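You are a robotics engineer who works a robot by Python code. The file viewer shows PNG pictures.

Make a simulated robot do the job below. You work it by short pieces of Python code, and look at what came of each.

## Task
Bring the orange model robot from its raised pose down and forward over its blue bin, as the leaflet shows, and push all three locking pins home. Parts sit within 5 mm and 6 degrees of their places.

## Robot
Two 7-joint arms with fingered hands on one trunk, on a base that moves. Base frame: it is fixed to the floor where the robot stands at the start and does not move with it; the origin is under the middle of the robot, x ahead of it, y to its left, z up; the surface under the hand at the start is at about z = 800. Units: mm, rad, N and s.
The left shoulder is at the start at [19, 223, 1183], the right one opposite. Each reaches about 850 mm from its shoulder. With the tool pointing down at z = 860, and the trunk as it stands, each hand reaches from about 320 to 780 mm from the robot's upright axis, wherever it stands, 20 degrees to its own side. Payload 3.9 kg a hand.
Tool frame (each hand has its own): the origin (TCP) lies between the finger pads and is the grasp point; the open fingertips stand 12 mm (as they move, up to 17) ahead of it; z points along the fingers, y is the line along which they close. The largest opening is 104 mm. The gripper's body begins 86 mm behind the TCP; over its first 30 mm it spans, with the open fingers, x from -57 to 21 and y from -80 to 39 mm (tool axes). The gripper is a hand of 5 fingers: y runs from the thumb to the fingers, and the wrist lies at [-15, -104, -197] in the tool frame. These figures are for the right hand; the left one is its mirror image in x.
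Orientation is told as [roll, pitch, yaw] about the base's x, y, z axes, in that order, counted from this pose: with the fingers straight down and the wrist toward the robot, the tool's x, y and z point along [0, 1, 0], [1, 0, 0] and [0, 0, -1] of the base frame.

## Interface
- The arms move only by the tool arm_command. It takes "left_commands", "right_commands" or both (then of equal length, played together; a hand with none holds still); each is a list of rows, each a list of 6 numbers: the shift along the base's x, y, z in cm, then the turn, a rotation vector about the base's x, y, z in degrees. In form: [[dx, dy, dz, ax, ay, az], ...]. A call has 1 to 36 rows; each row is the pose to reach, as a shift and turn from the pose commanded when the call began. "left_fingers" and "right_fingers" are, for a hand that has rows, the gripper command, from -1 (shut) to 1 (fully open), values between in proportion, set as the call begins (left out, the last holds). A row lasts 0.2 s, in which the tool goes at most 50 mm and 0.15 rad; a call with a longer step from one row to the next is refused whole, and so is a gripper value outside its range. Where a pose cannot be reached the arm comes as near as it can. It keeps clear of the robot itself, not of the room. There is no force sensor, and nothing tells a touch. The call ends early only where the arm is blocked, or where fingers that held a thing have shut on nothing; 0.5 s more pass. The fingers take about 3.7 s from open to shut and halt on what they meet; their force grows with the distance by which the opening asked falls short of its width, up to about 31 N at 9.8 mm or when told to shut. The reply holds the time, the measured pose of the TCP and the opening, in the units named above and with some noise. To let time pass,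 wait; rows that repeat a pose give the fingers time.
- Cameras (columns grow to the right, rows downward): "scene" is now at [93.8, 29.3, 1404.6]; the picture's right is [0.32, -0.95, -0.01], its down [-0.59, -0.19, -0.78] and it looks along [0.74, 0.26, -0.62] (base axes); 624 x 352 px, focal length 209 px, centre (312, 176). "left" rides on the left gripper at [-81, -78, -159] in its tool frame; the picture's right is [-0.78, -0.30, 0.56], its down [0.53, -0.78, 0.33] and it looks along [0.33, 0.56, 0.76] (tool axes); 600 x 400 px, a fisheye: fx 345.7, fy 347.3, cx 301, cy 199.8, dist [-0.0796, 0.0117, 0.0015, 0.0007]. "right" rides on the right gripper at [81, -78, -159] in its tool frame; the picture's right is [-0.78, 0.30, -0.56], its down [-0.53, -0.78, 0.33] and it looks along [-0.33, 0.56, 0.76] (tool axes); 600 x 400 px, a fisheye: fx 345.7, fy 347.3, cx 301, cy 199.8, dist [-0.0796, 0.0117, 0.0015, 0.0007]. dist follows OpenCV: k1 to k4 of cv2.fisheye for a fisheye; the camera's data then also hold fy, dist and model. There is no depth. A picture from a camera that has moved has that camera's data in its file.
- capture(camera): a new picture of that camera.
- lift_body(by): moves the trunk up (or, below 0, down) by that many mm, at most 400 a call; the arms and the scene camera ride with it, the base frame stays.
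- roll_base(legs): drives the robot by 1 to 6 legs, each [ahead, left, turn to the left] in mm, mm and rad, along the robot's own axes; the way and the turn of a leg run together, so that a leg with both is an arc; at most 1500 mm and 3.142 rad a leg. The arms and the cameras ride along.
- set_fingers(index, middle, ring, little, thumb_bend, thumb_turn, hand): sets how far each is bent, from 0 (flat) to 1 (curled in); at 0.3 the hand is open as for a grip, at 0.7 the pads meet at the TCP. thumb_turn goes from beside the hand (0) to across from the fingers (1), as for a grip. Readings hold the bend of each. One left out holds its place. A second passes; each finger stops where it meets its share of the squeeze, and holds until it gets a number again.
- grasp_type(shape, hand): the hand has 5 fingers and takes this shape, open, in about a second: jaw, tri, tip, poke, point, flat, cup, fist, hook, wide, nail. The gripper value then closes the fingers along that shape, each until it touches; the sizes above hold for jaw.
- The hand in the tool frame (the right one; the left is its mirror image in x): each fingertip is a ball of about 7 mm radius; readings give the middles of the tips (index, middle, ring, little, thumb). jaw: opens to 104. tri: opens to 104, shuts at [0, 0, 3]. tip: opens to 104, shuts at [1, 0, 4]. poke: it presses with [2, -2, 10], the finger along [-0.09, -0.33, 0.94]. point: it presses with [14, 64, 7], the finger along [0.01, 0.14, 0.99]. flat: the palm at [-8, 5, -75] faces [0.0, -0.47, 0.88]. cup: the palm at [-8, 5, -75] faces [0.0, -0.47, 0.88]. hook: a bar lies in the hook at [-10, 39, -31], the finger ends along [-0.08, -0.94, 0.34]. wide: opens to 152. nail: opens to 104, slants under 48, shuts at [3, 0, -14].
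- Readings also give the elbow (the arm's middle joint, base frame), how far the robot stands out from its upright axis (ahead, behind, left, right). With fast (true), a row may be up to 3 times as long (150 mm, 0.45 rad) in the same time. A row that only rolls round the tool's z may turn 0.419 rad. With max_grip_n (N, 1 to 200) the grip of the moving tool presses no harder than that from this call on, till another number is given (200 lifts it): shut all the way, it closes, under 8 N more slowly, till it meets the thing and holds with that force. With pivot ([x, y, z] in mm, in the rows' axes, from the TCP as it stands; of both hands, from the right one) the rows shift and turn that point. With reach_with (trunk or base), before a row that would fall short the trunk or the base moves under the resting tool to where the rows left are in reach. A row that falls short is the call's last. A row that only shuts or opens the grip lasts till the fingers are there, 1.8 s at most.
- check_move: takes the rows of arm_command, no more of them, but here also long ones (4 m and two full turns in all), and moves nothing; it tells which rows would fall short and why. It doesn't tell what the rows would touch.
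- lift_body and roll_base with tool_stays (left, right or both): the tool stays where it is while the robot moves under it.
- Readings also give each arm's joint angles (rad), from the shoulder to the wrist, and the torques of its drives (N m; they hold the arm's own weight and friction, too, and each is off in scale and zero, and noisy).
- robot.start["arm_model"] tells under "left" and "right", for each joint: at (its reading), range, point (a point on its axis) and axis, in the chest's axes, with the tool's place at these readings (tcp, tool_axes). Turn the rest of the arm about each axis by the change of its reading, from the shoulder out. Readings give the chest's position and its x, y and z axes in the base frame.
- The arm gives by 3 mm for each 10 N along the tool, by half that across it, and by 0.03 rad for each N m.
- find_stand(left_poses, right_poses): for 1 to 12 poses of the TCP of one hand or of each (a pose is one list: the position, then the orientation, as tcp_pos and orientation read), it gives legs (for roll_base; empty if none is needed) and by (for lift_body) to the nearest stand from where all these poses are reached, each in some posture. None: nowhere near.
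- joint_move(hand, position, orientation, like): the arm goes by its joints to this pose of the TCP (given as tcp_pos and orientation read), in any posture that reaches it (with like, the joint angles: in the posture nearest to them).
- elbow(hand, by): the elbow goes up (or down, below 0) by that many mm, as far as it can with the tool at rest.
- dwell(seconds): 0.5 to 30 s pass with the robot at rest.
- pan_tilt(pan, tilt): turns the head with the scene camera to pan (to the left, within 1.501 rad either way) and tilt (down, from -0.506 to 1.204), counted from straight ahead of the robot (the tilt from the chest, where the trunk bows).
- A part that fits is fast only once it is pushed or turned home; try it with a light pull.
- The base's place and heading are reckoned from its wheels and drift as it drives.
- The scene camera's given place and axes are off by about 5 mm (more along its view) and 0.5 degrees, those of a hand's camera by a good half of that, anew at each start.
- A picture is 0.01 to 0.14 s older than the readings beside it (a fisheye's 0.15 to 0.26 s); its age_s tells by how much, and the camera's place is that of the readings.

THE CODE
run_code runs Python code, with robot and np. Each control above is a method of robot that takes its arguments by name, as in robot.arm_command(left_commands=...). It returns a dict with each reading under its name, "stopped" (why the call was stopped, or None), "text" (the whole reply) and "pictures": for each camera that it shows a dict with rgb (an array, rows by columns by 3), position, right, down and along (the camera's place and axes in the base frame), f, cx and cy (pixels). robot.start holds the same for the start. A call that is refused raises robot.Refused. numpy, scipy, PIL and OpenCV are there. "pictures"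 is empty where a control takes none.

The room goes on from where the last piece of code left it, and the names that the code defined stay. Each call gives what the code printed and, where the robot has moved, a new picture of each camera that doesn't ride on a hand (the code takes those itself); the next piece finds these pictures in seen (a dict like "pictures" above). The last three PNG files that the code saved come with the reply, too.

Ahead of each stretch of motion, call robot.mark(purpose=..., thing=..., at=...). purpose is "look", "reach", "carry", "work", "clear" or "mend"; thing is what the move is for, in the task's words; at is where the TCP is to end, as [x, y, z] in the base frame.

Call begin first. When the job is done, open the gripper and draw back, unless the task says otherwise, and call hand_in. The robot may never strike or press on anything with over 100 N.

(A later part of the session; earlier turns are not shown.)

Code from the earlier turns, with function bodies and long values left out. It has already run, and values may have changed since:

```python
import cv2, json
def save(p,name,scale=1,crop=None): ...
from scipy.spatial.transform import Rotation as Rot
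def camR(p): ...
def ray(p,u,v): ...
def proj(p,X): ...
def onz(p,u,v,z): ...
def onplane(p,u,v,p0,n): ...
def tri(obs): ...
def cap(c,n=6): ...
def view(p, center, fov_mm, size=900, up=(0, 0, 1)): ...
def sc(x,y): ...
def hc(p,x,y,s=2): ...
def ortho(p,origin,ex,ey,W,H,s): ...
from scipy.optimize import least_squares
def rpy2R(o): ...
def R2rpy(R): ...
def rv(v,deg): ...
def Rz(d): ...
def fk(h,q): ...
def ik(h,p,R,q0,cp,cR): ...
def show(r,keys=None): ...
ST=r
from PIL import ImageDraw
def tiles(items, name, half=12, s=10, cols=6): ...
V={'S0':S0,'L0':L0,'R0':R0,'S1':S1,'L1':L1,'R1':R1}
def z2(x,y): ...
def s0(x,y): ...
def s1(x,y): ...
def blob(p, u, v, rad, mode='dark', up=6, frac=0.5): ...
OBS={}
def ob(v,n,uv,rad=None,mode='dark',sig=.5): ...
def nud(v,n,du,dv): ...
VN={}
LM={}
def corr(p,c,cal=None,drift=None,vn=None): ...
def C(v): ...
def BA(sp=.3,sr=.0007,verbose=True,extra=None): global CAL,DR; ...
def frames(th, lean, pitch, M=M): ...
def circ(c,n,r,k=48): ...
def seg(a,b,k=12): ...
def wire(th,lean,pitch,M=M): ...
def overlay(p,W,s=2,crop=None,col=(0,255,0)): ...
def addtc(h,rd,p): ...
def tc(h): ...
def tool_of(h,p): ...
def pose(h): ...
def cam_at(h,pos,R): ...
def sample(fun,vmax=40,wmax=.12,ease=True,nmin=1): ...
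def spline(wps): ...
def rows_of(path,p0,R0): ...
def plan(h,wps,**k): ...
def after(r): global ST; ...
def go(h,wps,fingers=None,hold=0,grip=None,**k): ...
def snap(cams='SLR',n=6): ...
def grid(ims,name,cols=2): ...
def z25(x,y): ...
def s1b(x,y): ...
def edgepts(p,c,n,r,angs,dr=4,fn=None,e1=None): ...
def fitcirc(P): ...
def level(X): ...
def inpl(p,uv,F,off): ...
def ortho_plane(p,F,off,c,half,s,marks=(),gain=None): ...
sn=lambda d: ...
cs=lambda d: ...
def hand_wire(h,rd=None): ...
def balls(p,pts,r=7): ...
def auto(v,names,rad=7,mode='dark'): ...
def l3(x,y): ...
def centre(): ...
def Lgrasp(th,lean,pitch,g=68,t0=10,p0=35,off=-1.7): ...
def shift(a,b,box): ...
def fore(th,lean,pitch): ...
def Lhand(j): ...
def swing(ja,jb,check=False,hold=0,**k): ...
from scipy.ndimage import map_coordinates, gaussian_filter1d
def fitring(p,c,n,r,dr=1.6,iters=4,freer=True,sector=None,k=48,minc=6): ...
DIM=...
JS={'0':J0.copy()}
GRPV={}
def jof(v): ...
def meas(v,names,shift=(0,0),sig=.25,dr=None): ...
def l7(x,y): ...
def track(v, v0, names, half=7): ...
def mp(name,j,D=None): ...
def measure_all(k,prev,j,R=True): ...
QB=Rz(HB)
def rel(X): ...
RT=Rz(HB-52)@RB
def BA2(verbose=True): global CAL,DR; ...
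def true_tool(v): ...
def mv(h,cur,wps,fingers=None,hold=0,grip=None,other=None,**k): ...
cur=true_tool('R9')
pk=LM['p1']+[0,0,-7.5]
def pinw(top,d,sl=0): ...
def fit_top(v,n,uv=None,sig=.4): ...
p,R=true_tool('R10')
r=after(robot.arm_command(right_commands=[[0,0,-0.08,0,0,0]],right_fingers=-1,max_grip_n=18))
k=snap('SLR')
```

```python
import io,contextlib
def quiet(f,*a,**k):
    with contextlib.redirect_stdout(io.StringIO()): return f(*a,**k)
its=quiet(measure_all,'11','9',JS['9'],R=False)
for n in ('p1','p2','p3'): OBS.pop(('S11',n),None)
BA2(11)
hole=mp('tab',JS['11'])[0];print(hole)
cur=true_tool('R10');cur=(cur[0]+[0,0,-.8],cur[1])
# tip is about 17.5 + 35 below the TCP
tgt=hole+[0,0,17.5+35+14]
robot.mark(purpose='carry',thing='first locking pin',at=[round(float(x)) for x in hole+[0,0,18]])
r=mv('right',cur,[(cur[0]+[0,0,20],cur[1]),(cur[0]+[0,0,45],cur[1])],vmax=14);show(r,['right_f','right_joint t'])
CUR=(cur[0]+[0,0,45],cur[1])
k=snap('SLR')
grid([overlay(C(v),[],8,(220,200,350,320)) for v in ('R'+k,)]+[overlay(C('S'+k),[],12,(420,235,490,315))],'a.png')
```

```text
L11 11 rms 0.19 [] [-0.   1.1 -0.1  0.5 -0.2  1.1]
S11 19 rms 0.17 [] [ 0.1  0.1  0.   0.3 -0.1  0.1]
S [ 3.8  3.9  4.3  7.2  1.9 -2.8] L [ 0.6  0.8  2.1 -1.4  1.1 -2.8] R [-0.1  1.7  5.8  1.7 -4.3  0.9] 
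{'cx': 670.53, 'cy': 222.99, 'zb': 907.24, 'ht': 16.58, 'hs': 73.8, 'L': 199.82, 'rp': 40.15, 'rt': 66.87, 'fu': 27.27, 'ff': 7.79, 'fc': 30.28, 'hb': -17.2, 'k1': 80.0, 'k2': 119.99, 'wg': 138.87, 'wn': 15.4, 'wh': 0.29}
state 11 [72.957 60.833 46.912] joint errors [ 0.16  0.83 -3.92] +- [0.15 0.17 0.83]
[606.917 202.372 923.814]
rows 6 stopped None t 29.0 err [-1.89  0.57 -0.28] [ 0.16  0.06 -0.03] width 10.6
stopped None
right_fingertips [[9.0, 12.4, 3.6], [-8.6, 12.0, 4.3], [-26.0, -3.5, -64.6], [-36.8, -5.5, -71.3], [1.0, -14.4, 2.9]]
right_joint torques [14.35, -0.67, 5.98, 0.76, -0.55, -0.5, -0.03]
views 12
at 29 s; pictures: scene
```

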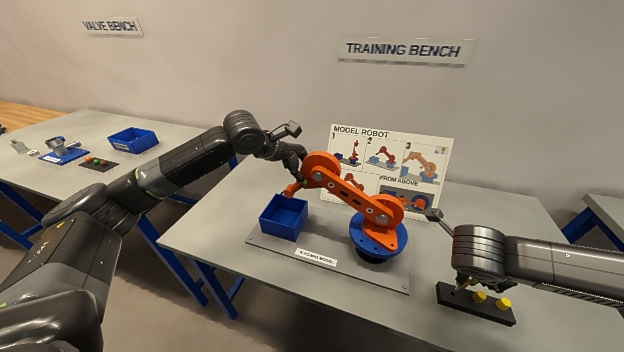

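View /workdir/runs/start0/a.png

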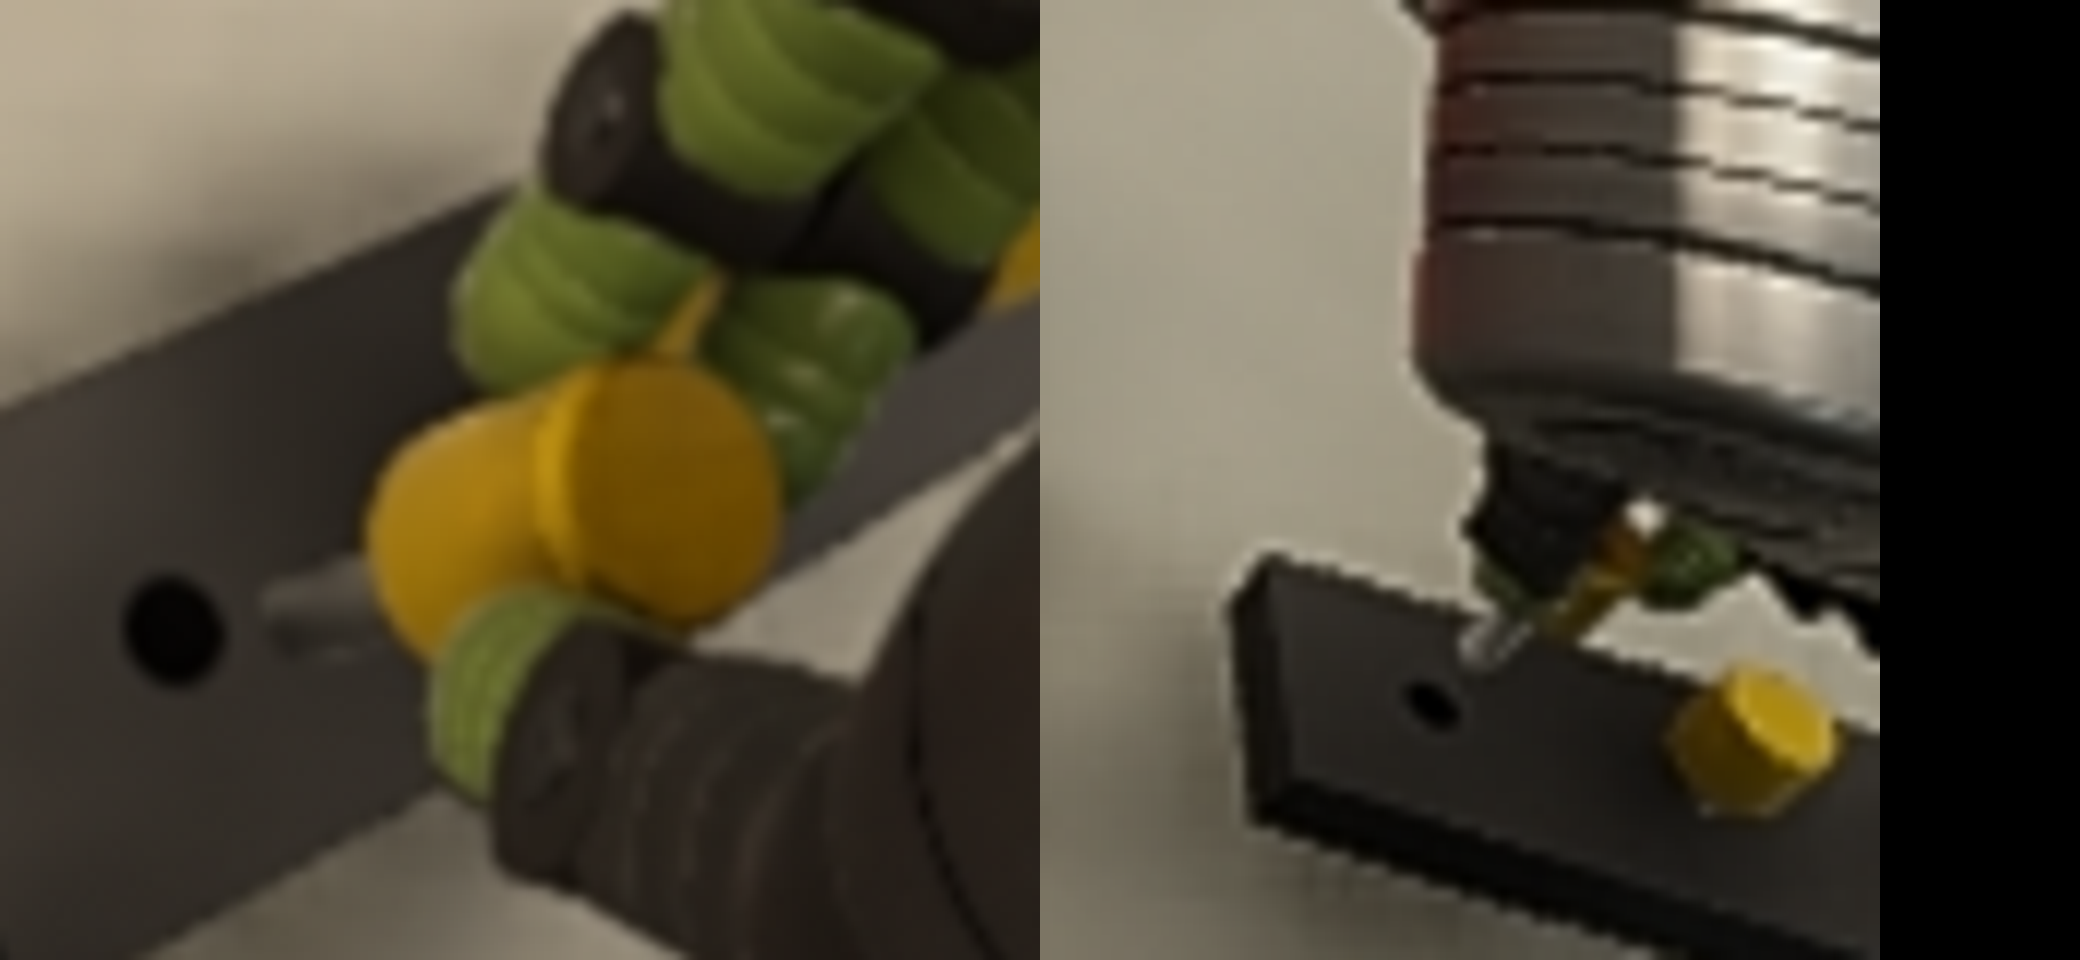

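```python
HH=24.4
d=hole-(LM['p1']-[0,0,HH]);print(d)
tgt=CUR[0]+d
r=mv('right',CUR,[(CUR[0]+[d[0]*.25,d[1]*.25,58],CUR[1]),(CUR[0]+[d[0]*.72,d[1]*.72,d[2]+8],CUR[1]),(tgt,CUR[1])],vmax=32,hold=1);CUR=(tgt,CUR[1]);show(r,['right_j'])
k=snap('SLR')
save(V['R'+k],'r.png',3,(100,80,500,400));save(V['L'+k],'l.png',5,(380,100,600,320));save(V['S'+k],'s.png',7,(300,130,470,280))
```

```text
[ 74.267 155.979  86.304]
rows 10 stopped None t 32.1 err [ 0.86  0.33 -2.04] [-0.13 -0.    0.04] width 10.6
stopped None
right_joint angles [1.892, 0.225, -1.897, 1.768, 1.367, -1.758, 2.405]
right_joint torques [16.5, 0.65, 5.85, -1.25, -0.6, -0.5, -0.02]
views 13
at 32 s; pictures: scene, r.png, l.png, s.png
```

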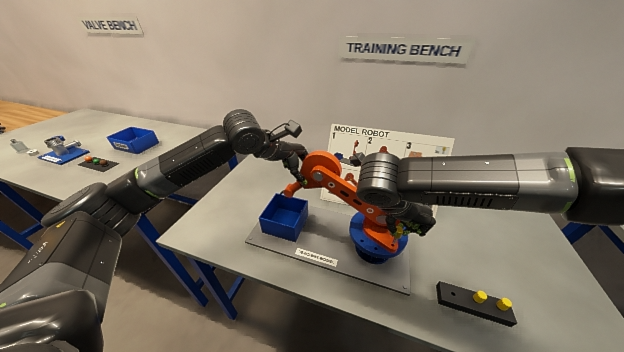

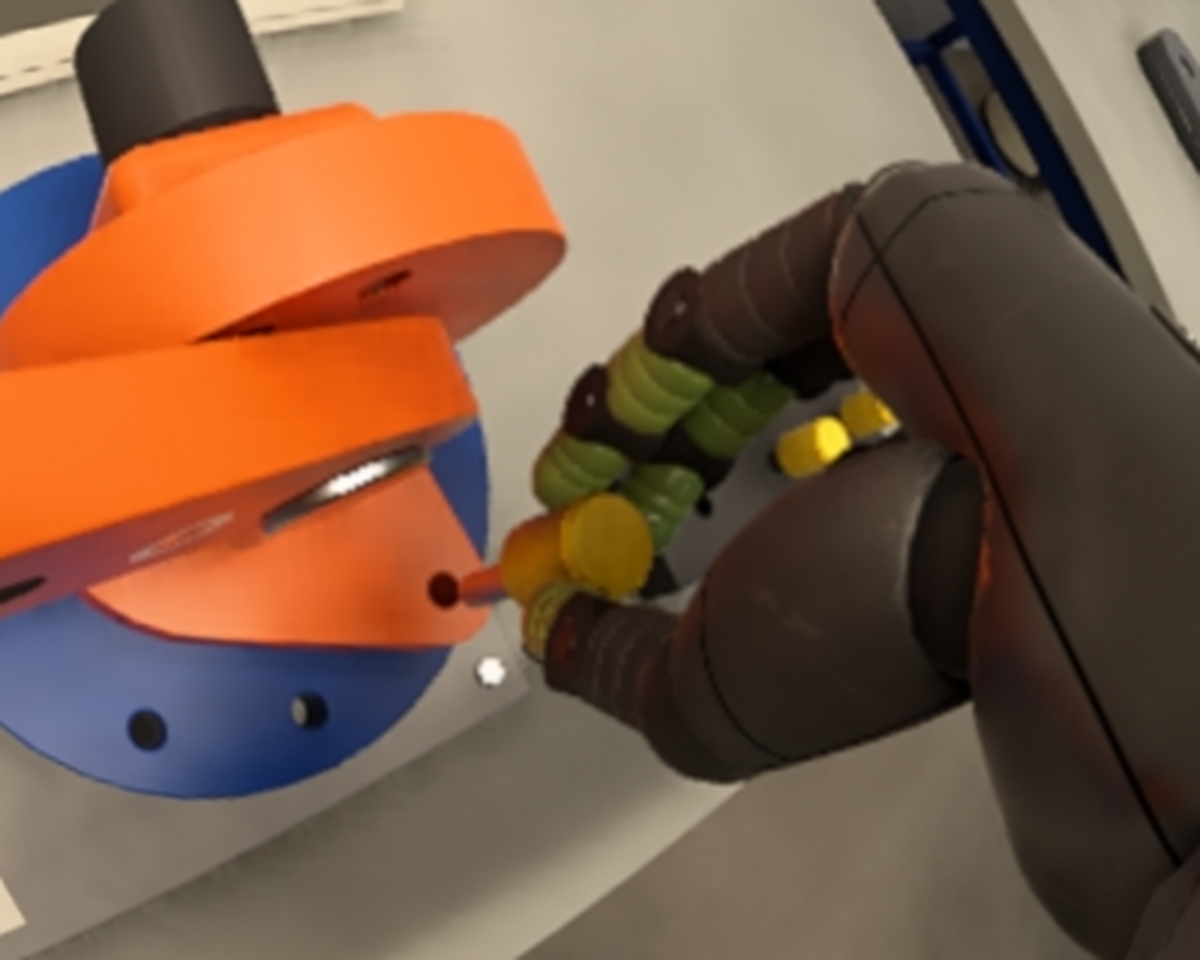

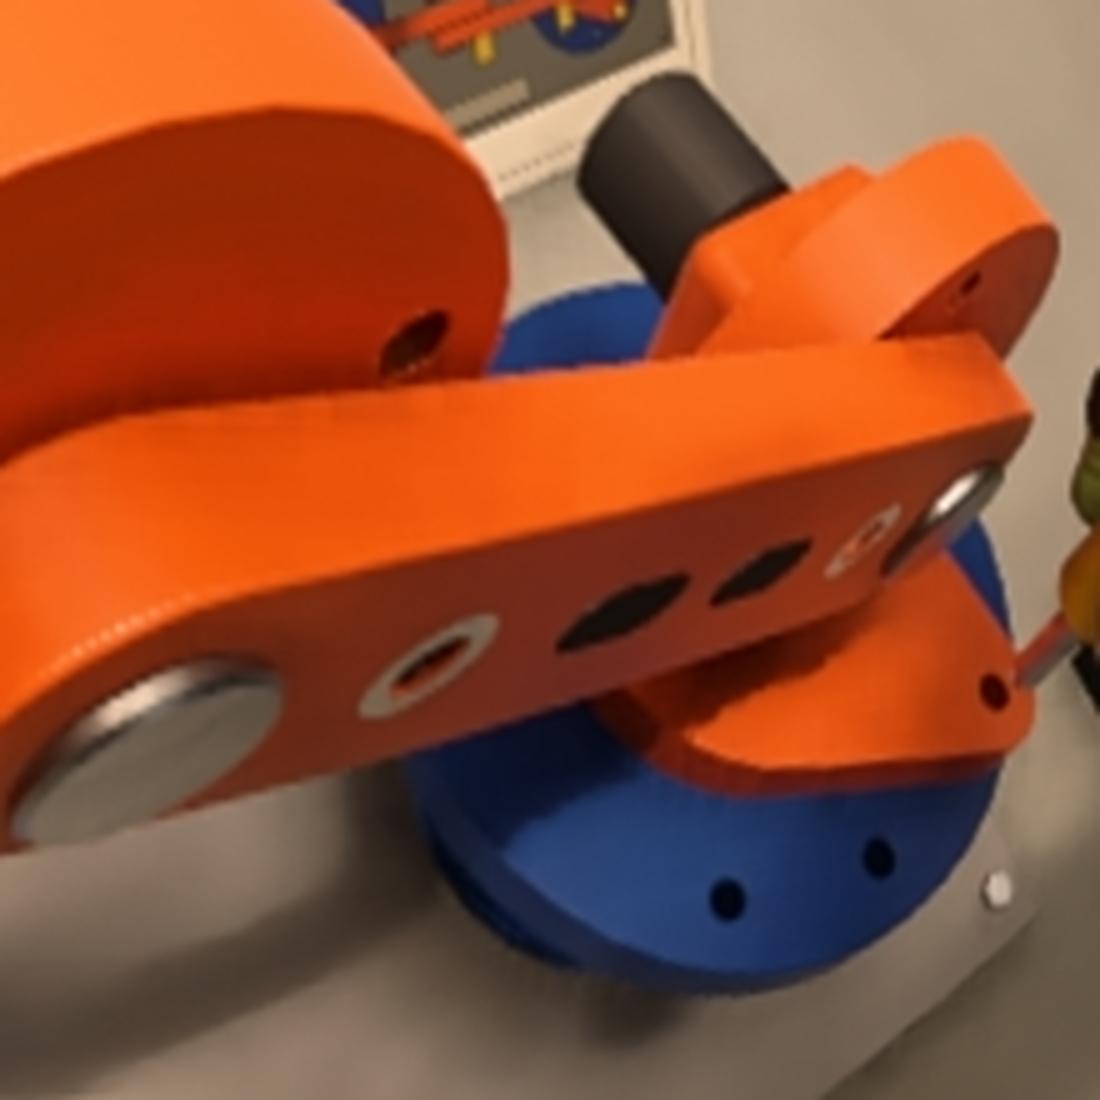

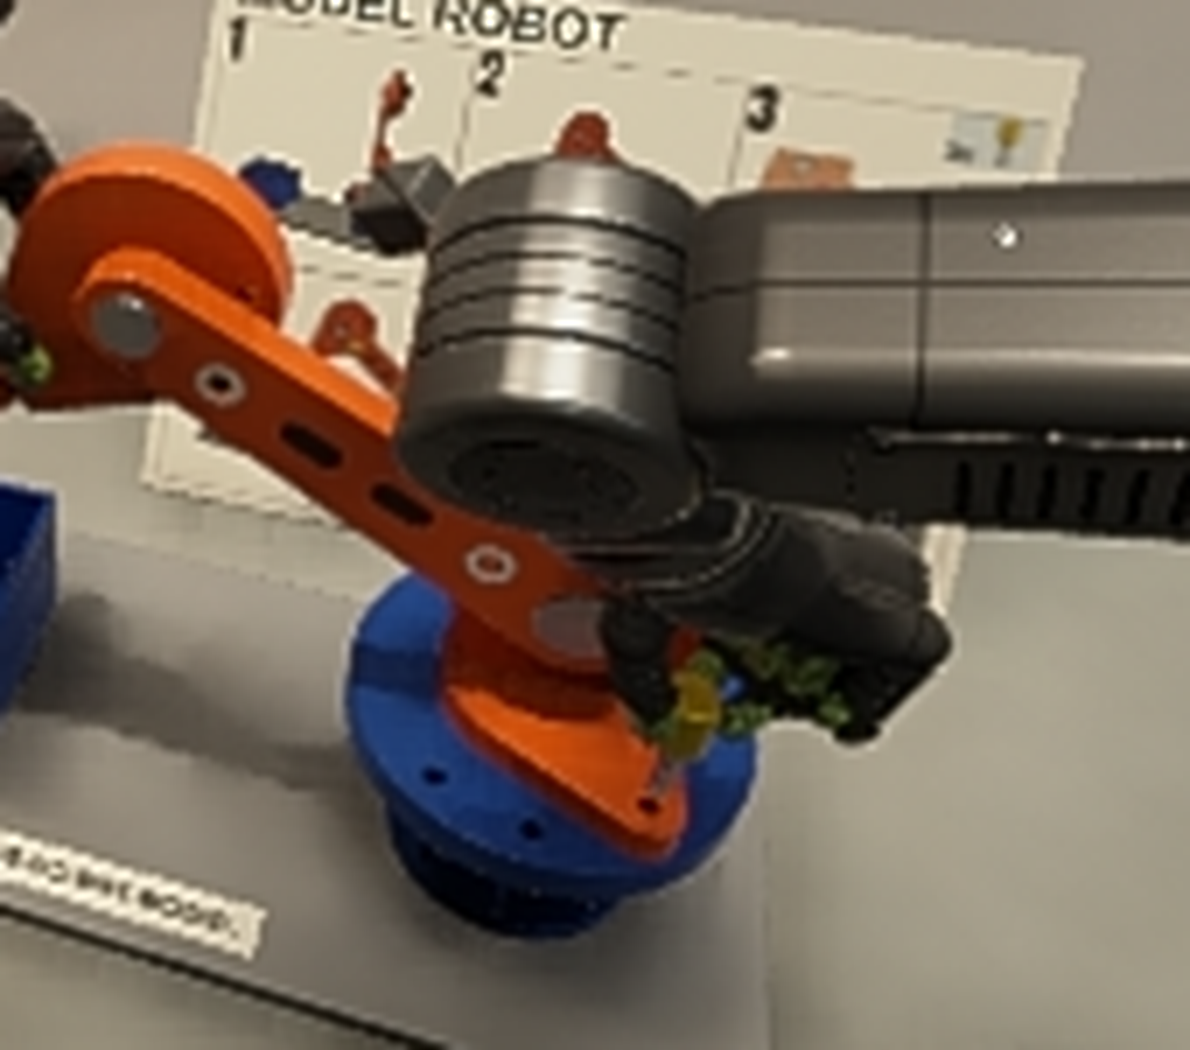

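```python
def measS(k,names,marks):
    v='S'+k;its=meas(v,[n for n in names if n in('ecap','k1','k2')])
    for n,rad,mode in (('ha',3.5,'dark'),('hc',3.5,'dark'),('tab',3,'dark'),('sh',7,'blue'),('eh',7,'blue')):
        if n in names: ob(v,n,tuple(proj(C(v),mp(n,JS[jof(v)])[0])[0]),rad,mode);its.append((v+n,V[v],*OBS[(v,n)][:2]))
    quiet(track,v,'S1',marks,5);return its
def measL(k,prev,names=('eh','sh','ecap','e2','s0','tab','ha','hc'),marks=('scFR','labBR','labFR','lfTL')):
    v='L'+k;VN[v]=np.zeros(6)
    for n in names:
        if ('L'+prev,n) in OBS: OBS[(v,n)]=OBS[('L'+prev,n)]
    its=meas(v,list(names));quiet(track,v,'L7',list(marks));return its
SM=['scFR','scFL','lfBL','lfTR','binBR','binBL','binFL','labBR','labFR','labBL','labFL']
JS['13']=JS['11'].copy();GRPV['13']='13';GRPV['12']='11'
its=measL('13','11')+measS('13',['ecap','k2','ha','hc','tab','sh','eh'],SM+['p2','p3'])
def r3(x,y): return (100+(x+.5)/3-.5,80+(y+.5)/3-.5)
ob('R13','tab',r3(443,590));ob('R13','ha',r3(309,710));ob('R13','hc',r3(147,730));ob('R13','s0',r3(386,284));ob('R13','scFR',r3(490,671),10,'bright');ob('R13','lfBR',r3(404,11),sig=1.5);ob('R13','p2',r3(830,440));ob('R13','sh',r3(181,538))
its+=meas('R13',['tab','ha','hc','s0'])
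ob('R12','h1',(241.4,278.4),11);ob('S12','h1',(420+393/12-.5,235+705/12-.5),4.5);ob('S13','h1',(452.4,293.3),4.5)
quiet(track,'R12','R9',['scFR','scBR','plFR','plBR','hoB','hoF']);its+=measS('12',['ecap','k1','k2','ha','hc','tab','sh','eh'],SM+['p2','p3'])[:0]
BA2(12);print(LM['h1'],LM['p1'])
tiles(its,'a.png',half=18,s=5,cols=8)
# pin in the hand, from the picture before the lift
c10=C('R10');R10=camR(c10);PIN=(R10.T@(LM['p1']+[0,0,.8]-c10['position']),R10.T@[0,0,-1.])
def pin_world(v): c=C(v);R=camR(c);return c['position']+R@PIN[0],R@PIN[1]
def pinw(top,d,sl=0,p=None):
    top=np.array(top,float);d=np.array(d,float)
    W=[circ(top+d*h,d,r_) for h,r_ in ((0,8.6),(1.3,10),(24.3,10))]
    if sl:
        W+=[circ(top+d*(24.4+sl),d,2),circ(top+d*(24.4+sl-2.5),d,3.4)]
        if p is not None:
            e=np.cross(d,top-p['position']);e/=np.linalg.norm(e)
            W+=[seg(top+d*24.4+s*3.4*e,top+d*(24.4+sl-2.5)+s*3.4*e) for s in (1,-1)]+[seg(top+d*1.3+s*10*e,top+d*24.3+s*10*e) for s in (1,-1)]
    return W
def pinviews(k,top,d,sl,name,cams='RLS',extra=[]):
    ims=[]
    for c in cams:
        p=C(c+k);u,v=proj(p,top+d*38)[0];h={'R':48,'L':30,'S':16}[c]
        if c=='L': h=int(38*p['f']/np.linalg.norm(top+d*38-p['position']))
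        box=(int(u-h),int(v-h),int(u-h)+2*h,int(v-h)+2*h);s=600/(2*h)
        ims.append((overlay(p,pinw(top,d,sl,p)+extra,s,box),overlay(p,[],s,box)))
    grid([i[0] for i in ims]+[i[1] for i in ims],name,len(cams))
top,d=pin_world('R13');hole=mp('tab',JS['13'])[0];print(rel(top)-rel(hole),d@QB)
pinviews('13',top,d,30,'b.png')
t2,d2=pin_world('R12');print(rel(t2)-rel(LM['h1']),d2@QB)
```

```text
L13 12 rms 0.22 [('sh', [0.2, 0.6])] [-0.2 -0.7 -0.4 -3.   0.3  2.4]
R12 7 rms 0.15 [] [ 0.7  0.4 -0.7  0.7 -0.4  1. ]
R13 8 rms 0.33 [] [ 0.4  0.1  0.3  0.5  1.  -1.9]
S12 22 rms 0.17 [] [ 0.1  0.1 -0.   0.1 -0.   0.1]
S13 20 rms 0.17 [] [ 0.   0.1 -0.  -0.1  0.   0.3]
S [ 3.1  3.6  4.5  6.9  2.8 -3. ] L [ 0.7  1.   1.8 -0.6  1.  -3.2] R [-0.6  1.3  5.2 -0.  -3.   1.1] 
{'cx': 670.27, 'cy': 223.28, 'zb': 907.79, 'ht': 16.51, 'hs': 73.84, 'L': 199.59, 'rp': 40.15, 'rt': 66.8, 'fu': 27.27, 'ff': 7.88, 'fc': 30.31, 'hb': -17.17, 'k1': 79.92, 'k2': 119.79, 'wg': 138.78, 'wn': 15.33, 'wh': 0.31}
state 11 [72.987 60.891 47.119] joint errors [ 0.16  0.89 -3.77] +- [0.14 0.16 0.8 ]
state 13 [72.985 61.107 45.935] joint errors [ 0.16  1.11 -5.17] +- [0.13 0.16 0.79]
[532.66   46.853 828.051] [532.382  46.731 862.503]
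[-2.116 -0.191 68.18 ] [-0.002 -0.001 -1.   ]
[-2.182 -0.56  79.059] [-0.002  0.002 -1.   ]
at 32 s; pictures: a.png, b.png
```

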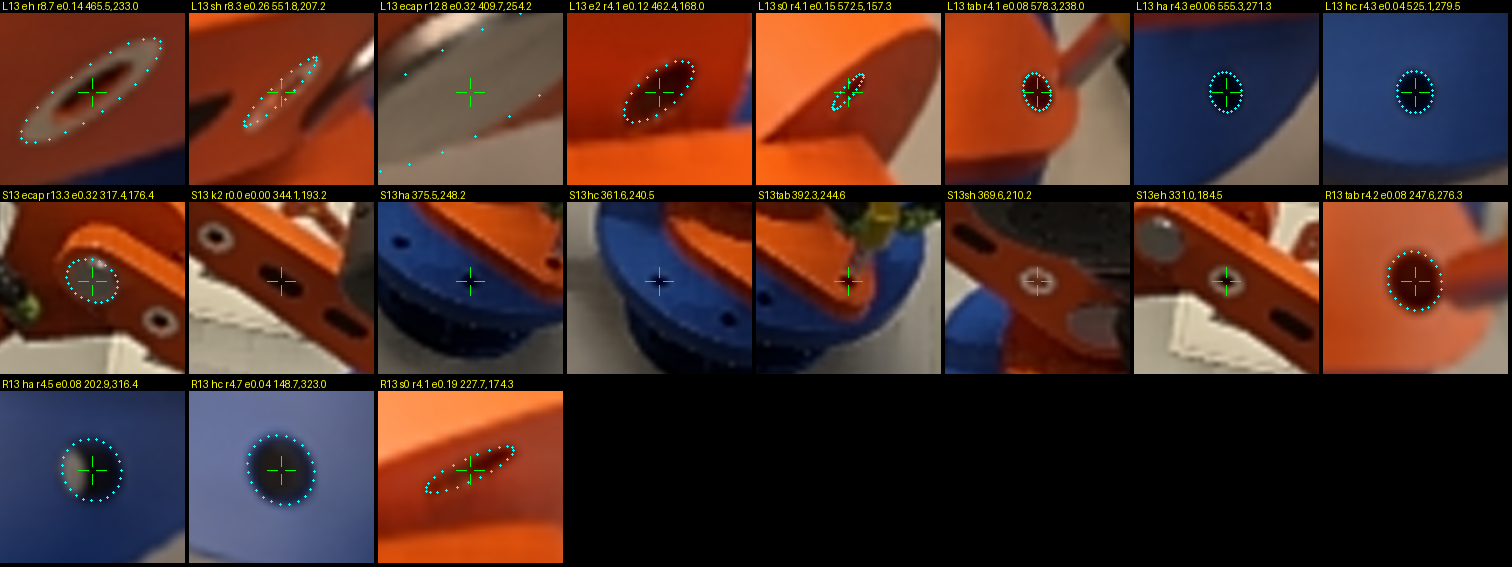

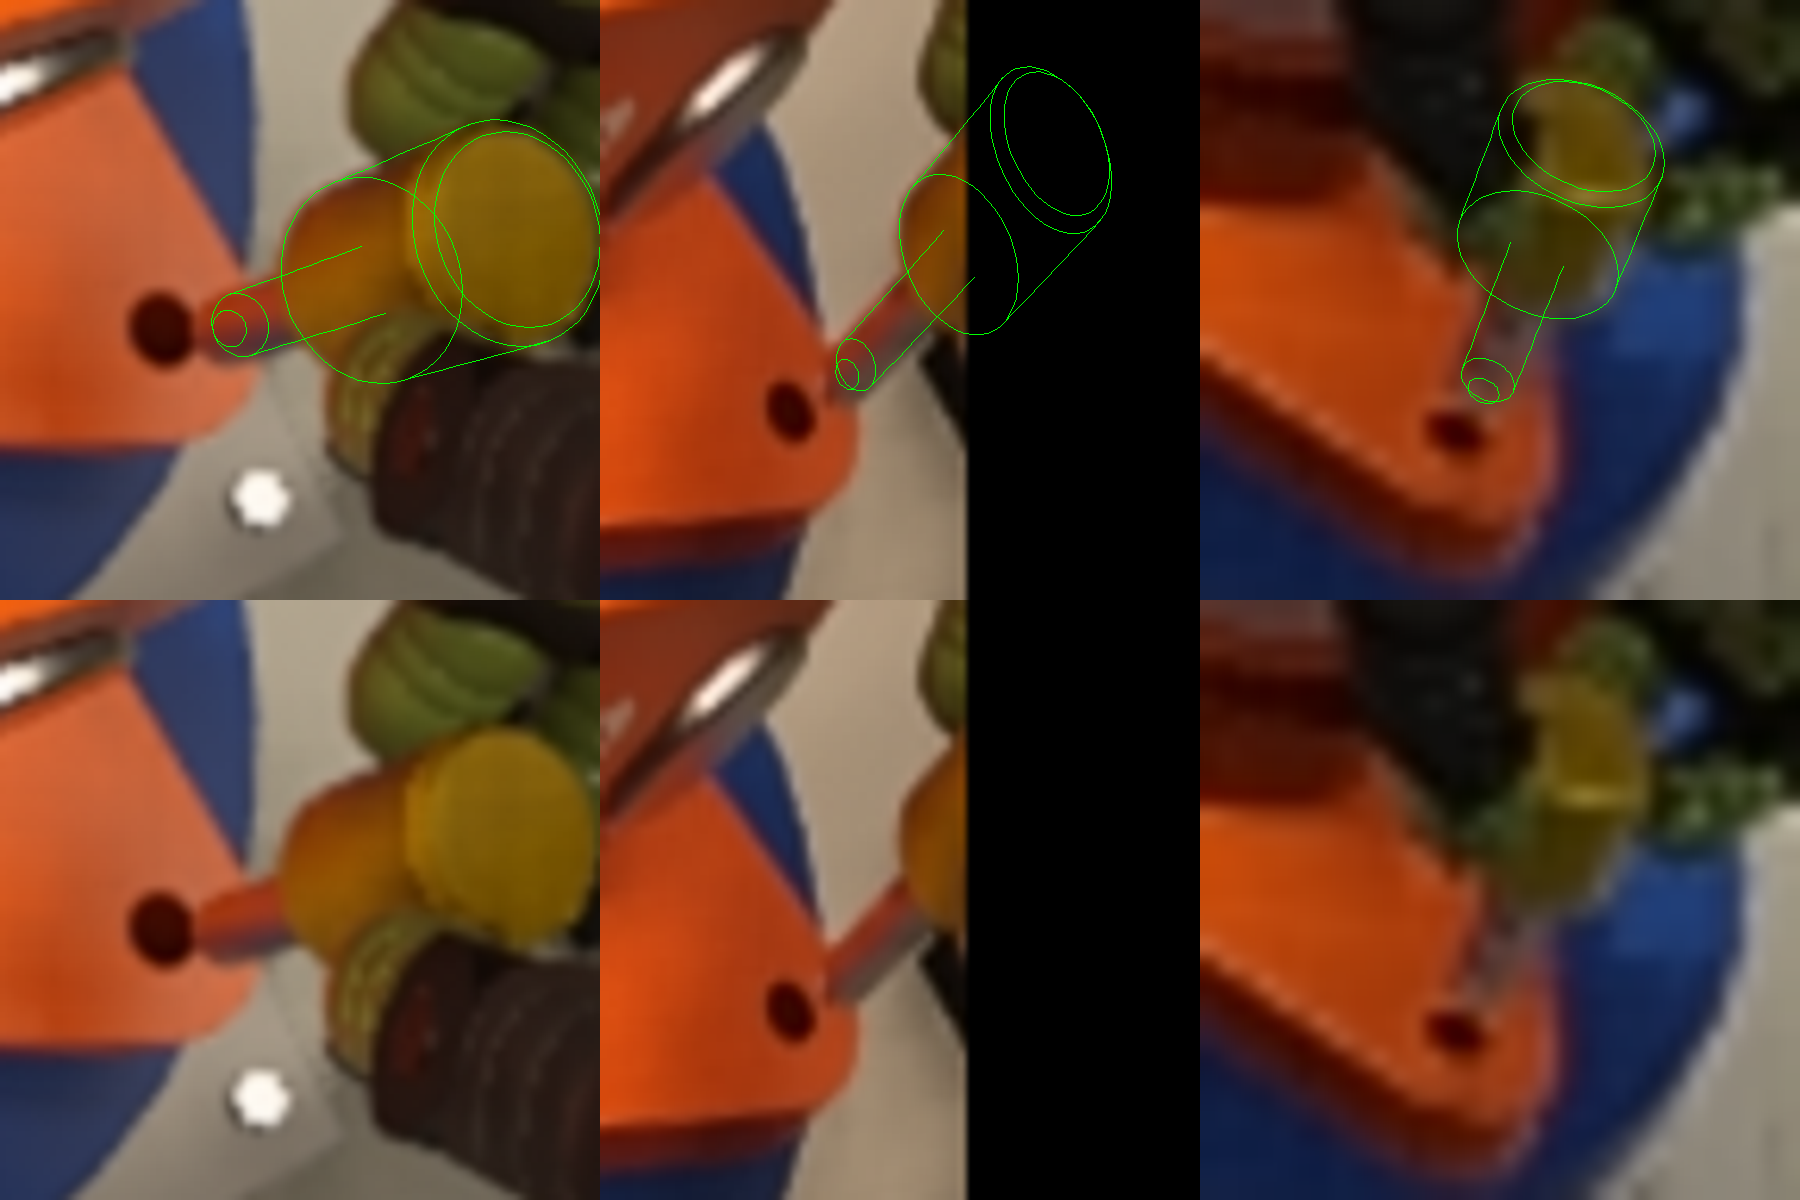

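```python
SL=34.;RS=3.4;RH=9.9
def pin_sil(p,top,d):
    # points on the outline and a point just outside of each; kind: h head, s shaft
    o=p['position'];e=np.cross(d,top+d*25-o);e/=np.linalg.norm(e);f=np.cross(d,e);f*=np.sign(f@(o-top))
    P=[];N=[];K=[]
    for s in (1,-1):
        for h in np.linspace(4,22,5): P.append(top+d*h+s*RH*e);N.append(s*e);K.append('h')
        tn=np.linalg.norm(np.cross(d,top+d*30-o))/abs(d@(top+d*30-o));h0=HH+min(RH/tn,20)+1.5
        for h in np.linspace(h0,HH+SL-5,7): P.append(top+d*h+s*RS*e);N.append(s*e);K.append('s')
    for t in np.radians(np.linspace(-75,75,9)):
        r_=np.cos(t)*f+np.sin(t)*e;P.append(top+d*HH+RH*r_);N.append(r_);K.append('h')
        P.append(top+d*1.3-RH*r_);N.append(-r_);K.append('h')
    P=np.array(P);N=np.array(N);T=np.array([d if abs(abs(n@e)-1)<1e-9 else np.cross(d,n) for n in N])
    q=proj(p,P);t=proj(p,P+.1*T)-q;n=np.c_[t[:,1],-t[:,0]];n/=np.linalg.norm(n,axis=1)[:,None];n*=np.sign((n*(proj(p,P+.1*N)-q)).sum(1))[:,None]
    return q,n,np.array(K),P
def yel(v): return (v[...,1]-v[...,2])/(v[...,0]+20)
def isyel(c): return (c[...,2]<.33*c[...,0])&(c[...,1]>.5*c[...,0])&(c[...,1]<.93*c[...,0])&(c[...,0]>50)
def fit_pin(k,top,d,cams='RLS',hide=None,sp=1.0,sa=.03,name='b.png',skip=None):
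    top0=np.array(top,float);d0=np.array(d,float);a=np.cross(d0,[.3,.5,.81]);a/=np.linalg.norm(a);b=np.cross(d0,a)
    def un(x): dd=d0+x[3]*a+x[4]*b;dd/=np.linalg.norm(dd);return top0+d0*12+x[:3]-dd*12,dd
    x=np.zeros(5);PC={c:C(c+k) for c in cams}
    for it in range(4):
        tg={}
        for c in cams:
            p=PC[c];q,n,K,P=pin_sil(p,*un(x));rng=(2.0 if c=='S' else 3.5)*(1 if it<2 else .75);ts=np.linspace(-rng,rng,29)
            S_=(q[:,None,:]+n[:,None,:]*ts[None,:,None]).astype(np.float32);v=cv2.remap(p['rgb'].astype(np.float32),S_[...,0].copy(),S_[...,1].copy(),cv2.INTER_CUBIC)
            g=np.linalg.norm(gaussian_filter1d(v,1.5,axis=1,order=1,mode='nearest'),axis=2)/(ts[1]-ts[0]);gm=g.max(1);w=np.clip(g-.6*gm[:,None],0,None);te=(w*ts).sum(1)/np.maximum(w.sum(1),1e-9)
            ok=(gm>5)&(q[:,0]<p['rgb'].shape[1]-5)&(q[:,1]<p['rgb'].shape[0]-5)&(q.min(1)>5)&(np.abs(te)<rng*.8)
            ins=v[:,:5].mean(1);out=v[:,-5:].mean(1)
            ok&=np.where(K=='h',isyel(ins)&~isyel(out)&~((out[:,1]>.93*out[:,0])&(out[:,2]<.6*out[:,1]))&(out.max(1)>(0 if c=='R' else 60)),~isyel(ins)&~isyel(out))
            if hide is not None: ok&=((P-hide[0])@hide[1]>1)
            if skip is not None: ok&=~skip(c,q,K)
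            tg[c]=(q+n*te[:,None],ok,np.clip(np.sqrt(gm/20),.4,1))
        def f(x):
            r=[x[:3]/sp,x[3:]/sa]
            for c in cams:
                q,n,K,_=pin_sil(PC[c],*un(x));t,ok,w=tg[c];r.append((((q-t)*n).sum(1)*w/.6)[ok])
            return np.concatenate(r)
        s=least_squares(f,x,x_scale=[1,1,1,.03,.03],loss='cauchy',f_scale=1.2,diff_step=None);x=s.x
    top,d=un(x);ims=[]
    for c in cams:
        p=PC[c];u,v=proj(p,top+d*33)[0];h=int(42*p['f']/np.linalg.norm(top+d*33-p['position'])*(.8 if c=='R' else 1.15 if c=='S' else 1));box=(int(u-h),int(v-h),int(u-h)+2*h,int(v-h)+2*h);sc_=600/(2*h)
        im=overlay(p,pinw(top,d,SL,p)+([circ(hide[0],hide[1],4)] if hide is not None else []),sc_,box);dr=ImageDraw.Draw(im)
        for t in tg[c][0][tg[c][1]]:
            X,Y=(t-box[:2]+.5)*sc_-.5;dr.ellipse([X-2,Y-2,X+2,Y+2],fill=(0,200,255))
        ims.append((im,overlay(p,[],sc_,box)))
    grid([i[0] for i in ims]+[i[1] for i in ims],name,len(cams))
    return top,d
def report(top,d,hole,n):
    tip=top+d*(HH+SL);print('tip-hole (u,w,z)',np.round((tip-hole)@QB,2),'top-hole',np.round((top-hole)@QB,2),'axis',np.round(d@QB,4),'off deg',round(float(np.degrees(np.arccos(-d@n))),2))
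hole,hn=mp('tab',JS['13'])
top,d=fit_pin('13',*pin_world('R13'),hide=(hole,hn));report(top,d,hole,hn)
```

```text
tip-hole (u,w,z) [-2.24  0.96 10.1 ] top-hole [-2.18  0.86 68.5 ] axis [-0.001  0.002 -1.   ] off deg 0.12
at 32 s; pictures: b.png
```

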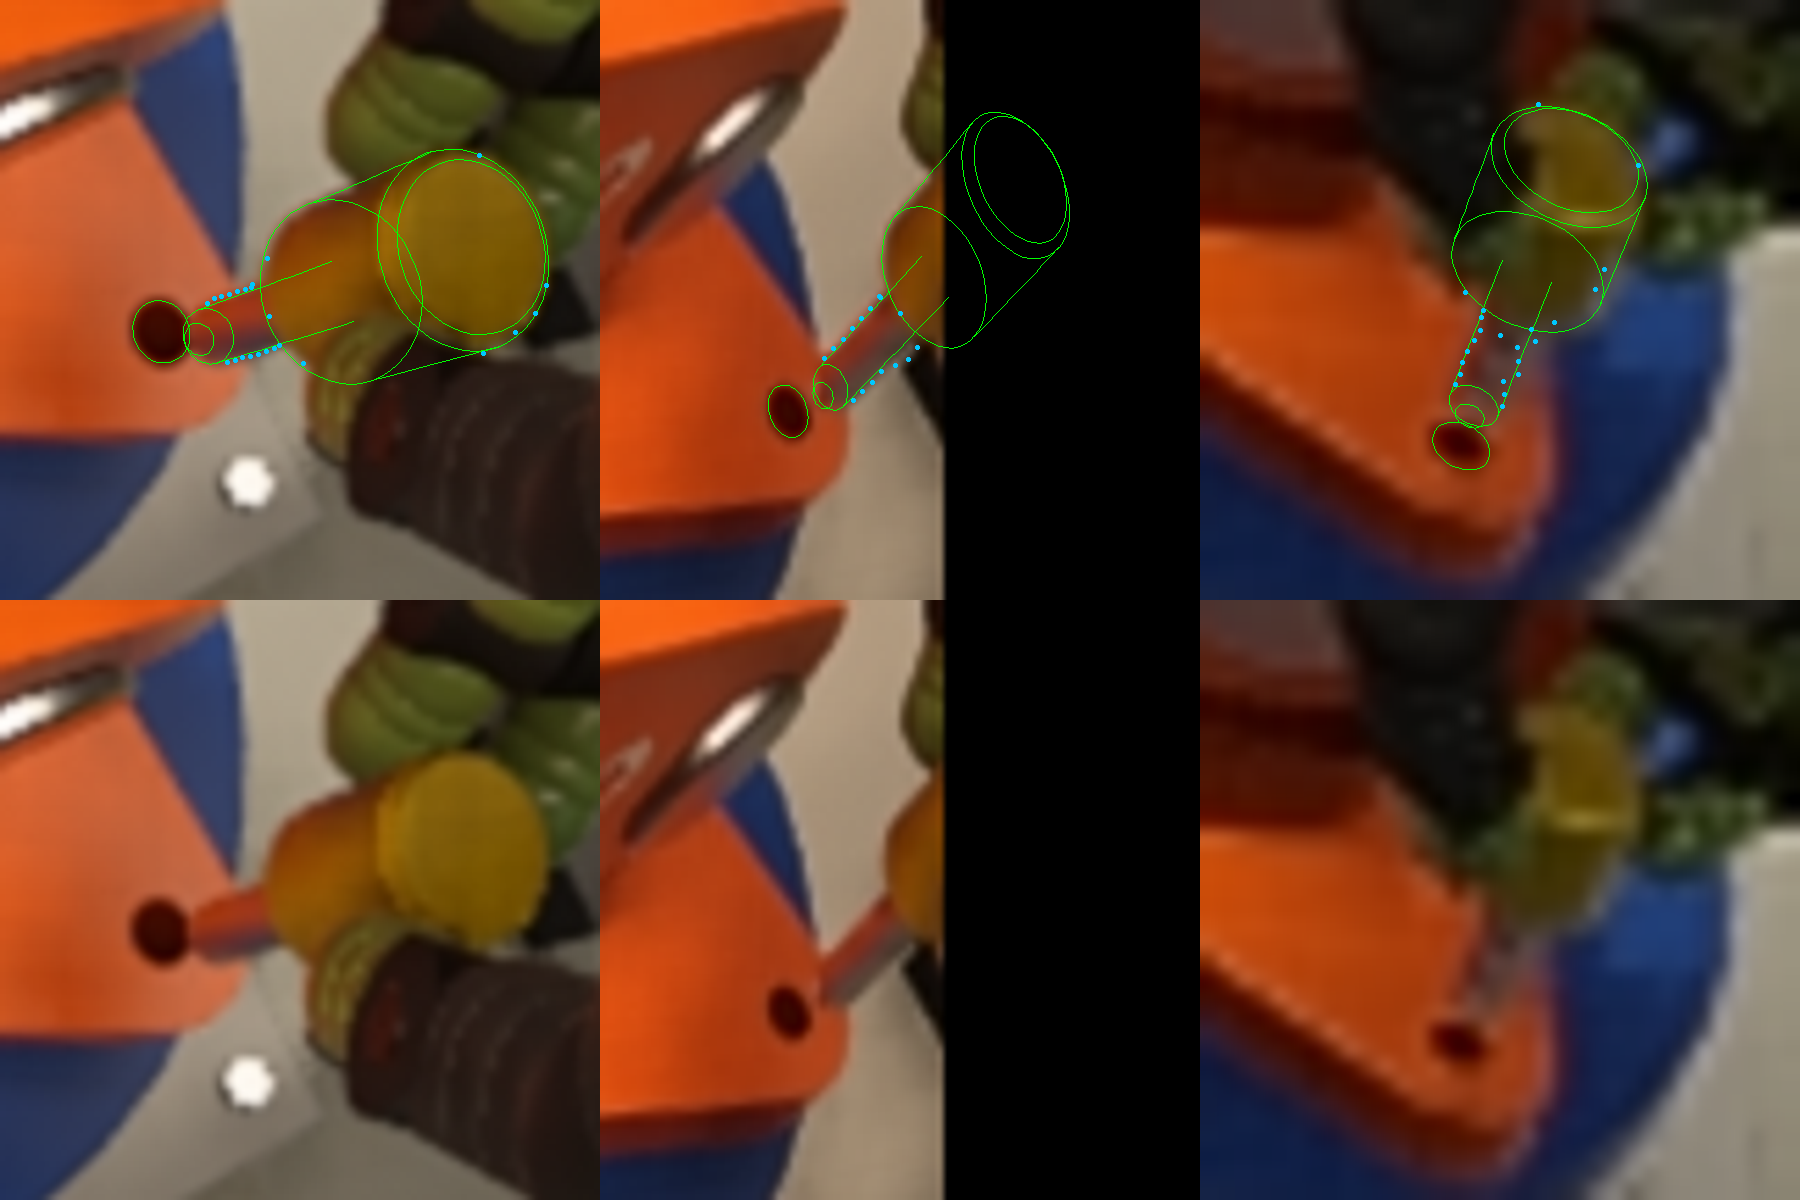

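```python
RS=3.75
def step(dv,n=3,rot=None,pivot=None,hold=1,left=None,fingers=None,grip=None,lead=1.0):
    # dv in bench axes (mm)
    D=QB@np.array(dv,float);rr=QB@np.array(rot if rot is not None else [0,0,0],float)
    rows=[[float(x) for x in np.r_[D*(i+1)/n/10,rr*(i+1)/n]] for i in range(n)];rows+=[rows[-1]]*hold
    kw=dict(right_commands=rows)
    if pivot is not None: kw['pivot']=[float(x) for x in pivot]
    if left is not None: kw['left_commands']=left(len(rows))
    if fingers is not None: kw['right_fingers']=fingers
    if grip is not None: kw['max_grip_n']=grip
    p0,_=pose('right');t0=np.array(ST['right_joint torques']);r=after(robot.arm_command(**kw));p,_=pose('right')
    print('stopped',r['stopped'],'t',r['time'],'moved',np.round((p-p0)@QB,2),'width',r['right_width'],'tq',r['right_joint torques'],'dtq',np.array(r['right_joint torques'])-t0);return r
def setpin(v,top,d):
    global PIN;c=C(v);R=camR(c);PIN=(R.T@(top-c['position']),R.T@d)
def look_tt(prev):
    k=snap('SLR');JS[k]=JS[prev].copy();GRPV[k]=k
    its=measL(k,prev,names=('eh','sh','ecap','e2','s0','ha','hc'))+measS(k,['ecap','k2','ha','hc','eh'],SM+['p2','p3'])
    VN['R'+k]=np.zeros(6);p=C('R'+k)
    ob('R'+k,'scFR',proj(p,LM['scFR'])[0],11,'bright');sh_=np.array(OBS[('R'+k,'scFR')][:2])-proj(p,LM['scFR'])[0]
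    its+=meas('R'+k,['ha','hc','s0'],shift=sh_);quiet(track,'R'+k,'R13',['lfBR'])
    quiet(BA2,int(k));print('joints',JS[k]-[DIM['hb']+90,60,JS[k][1]-10]);tiles(its,'a.png',half=18,s=5,cols=8);return k
setpin('R13',top,d)
robot.mark(purpose='work',thing='first locking pin: push home in the turntable',at=[round(float(x)) for x in hole+[0,0,18]])
step([2.25,-.55,-8],n=2)
k=look_tt('13');hole,hn=mp('tab',JS['13'])
top,d=fit_pin(k,*pin_world('R'+k),hide=(hole,hn));report(top,d,hole,hn)
```

```text
stopped None t 32.9 moved [ 2.69 -0.83 -6.25] width 10.6 tq [15.85, 0.62, 5.7, -1.5, -0.61, -0.49, -0.04] dtq [-0.65 -0.03 -0.15 -0.25 -0.01  0.01 -0.02]
views 14
joints [ 0.127  1.188 -4.737]
tip-hole (u,w,z) [-0.05 -0.49  3.34] top-hole [ 0.51 -0.24 61.74] axis [-0.01  -0.004 -1.   ] off deg 0.61
at 33 s; pictures: scene, a.png, b.png
```

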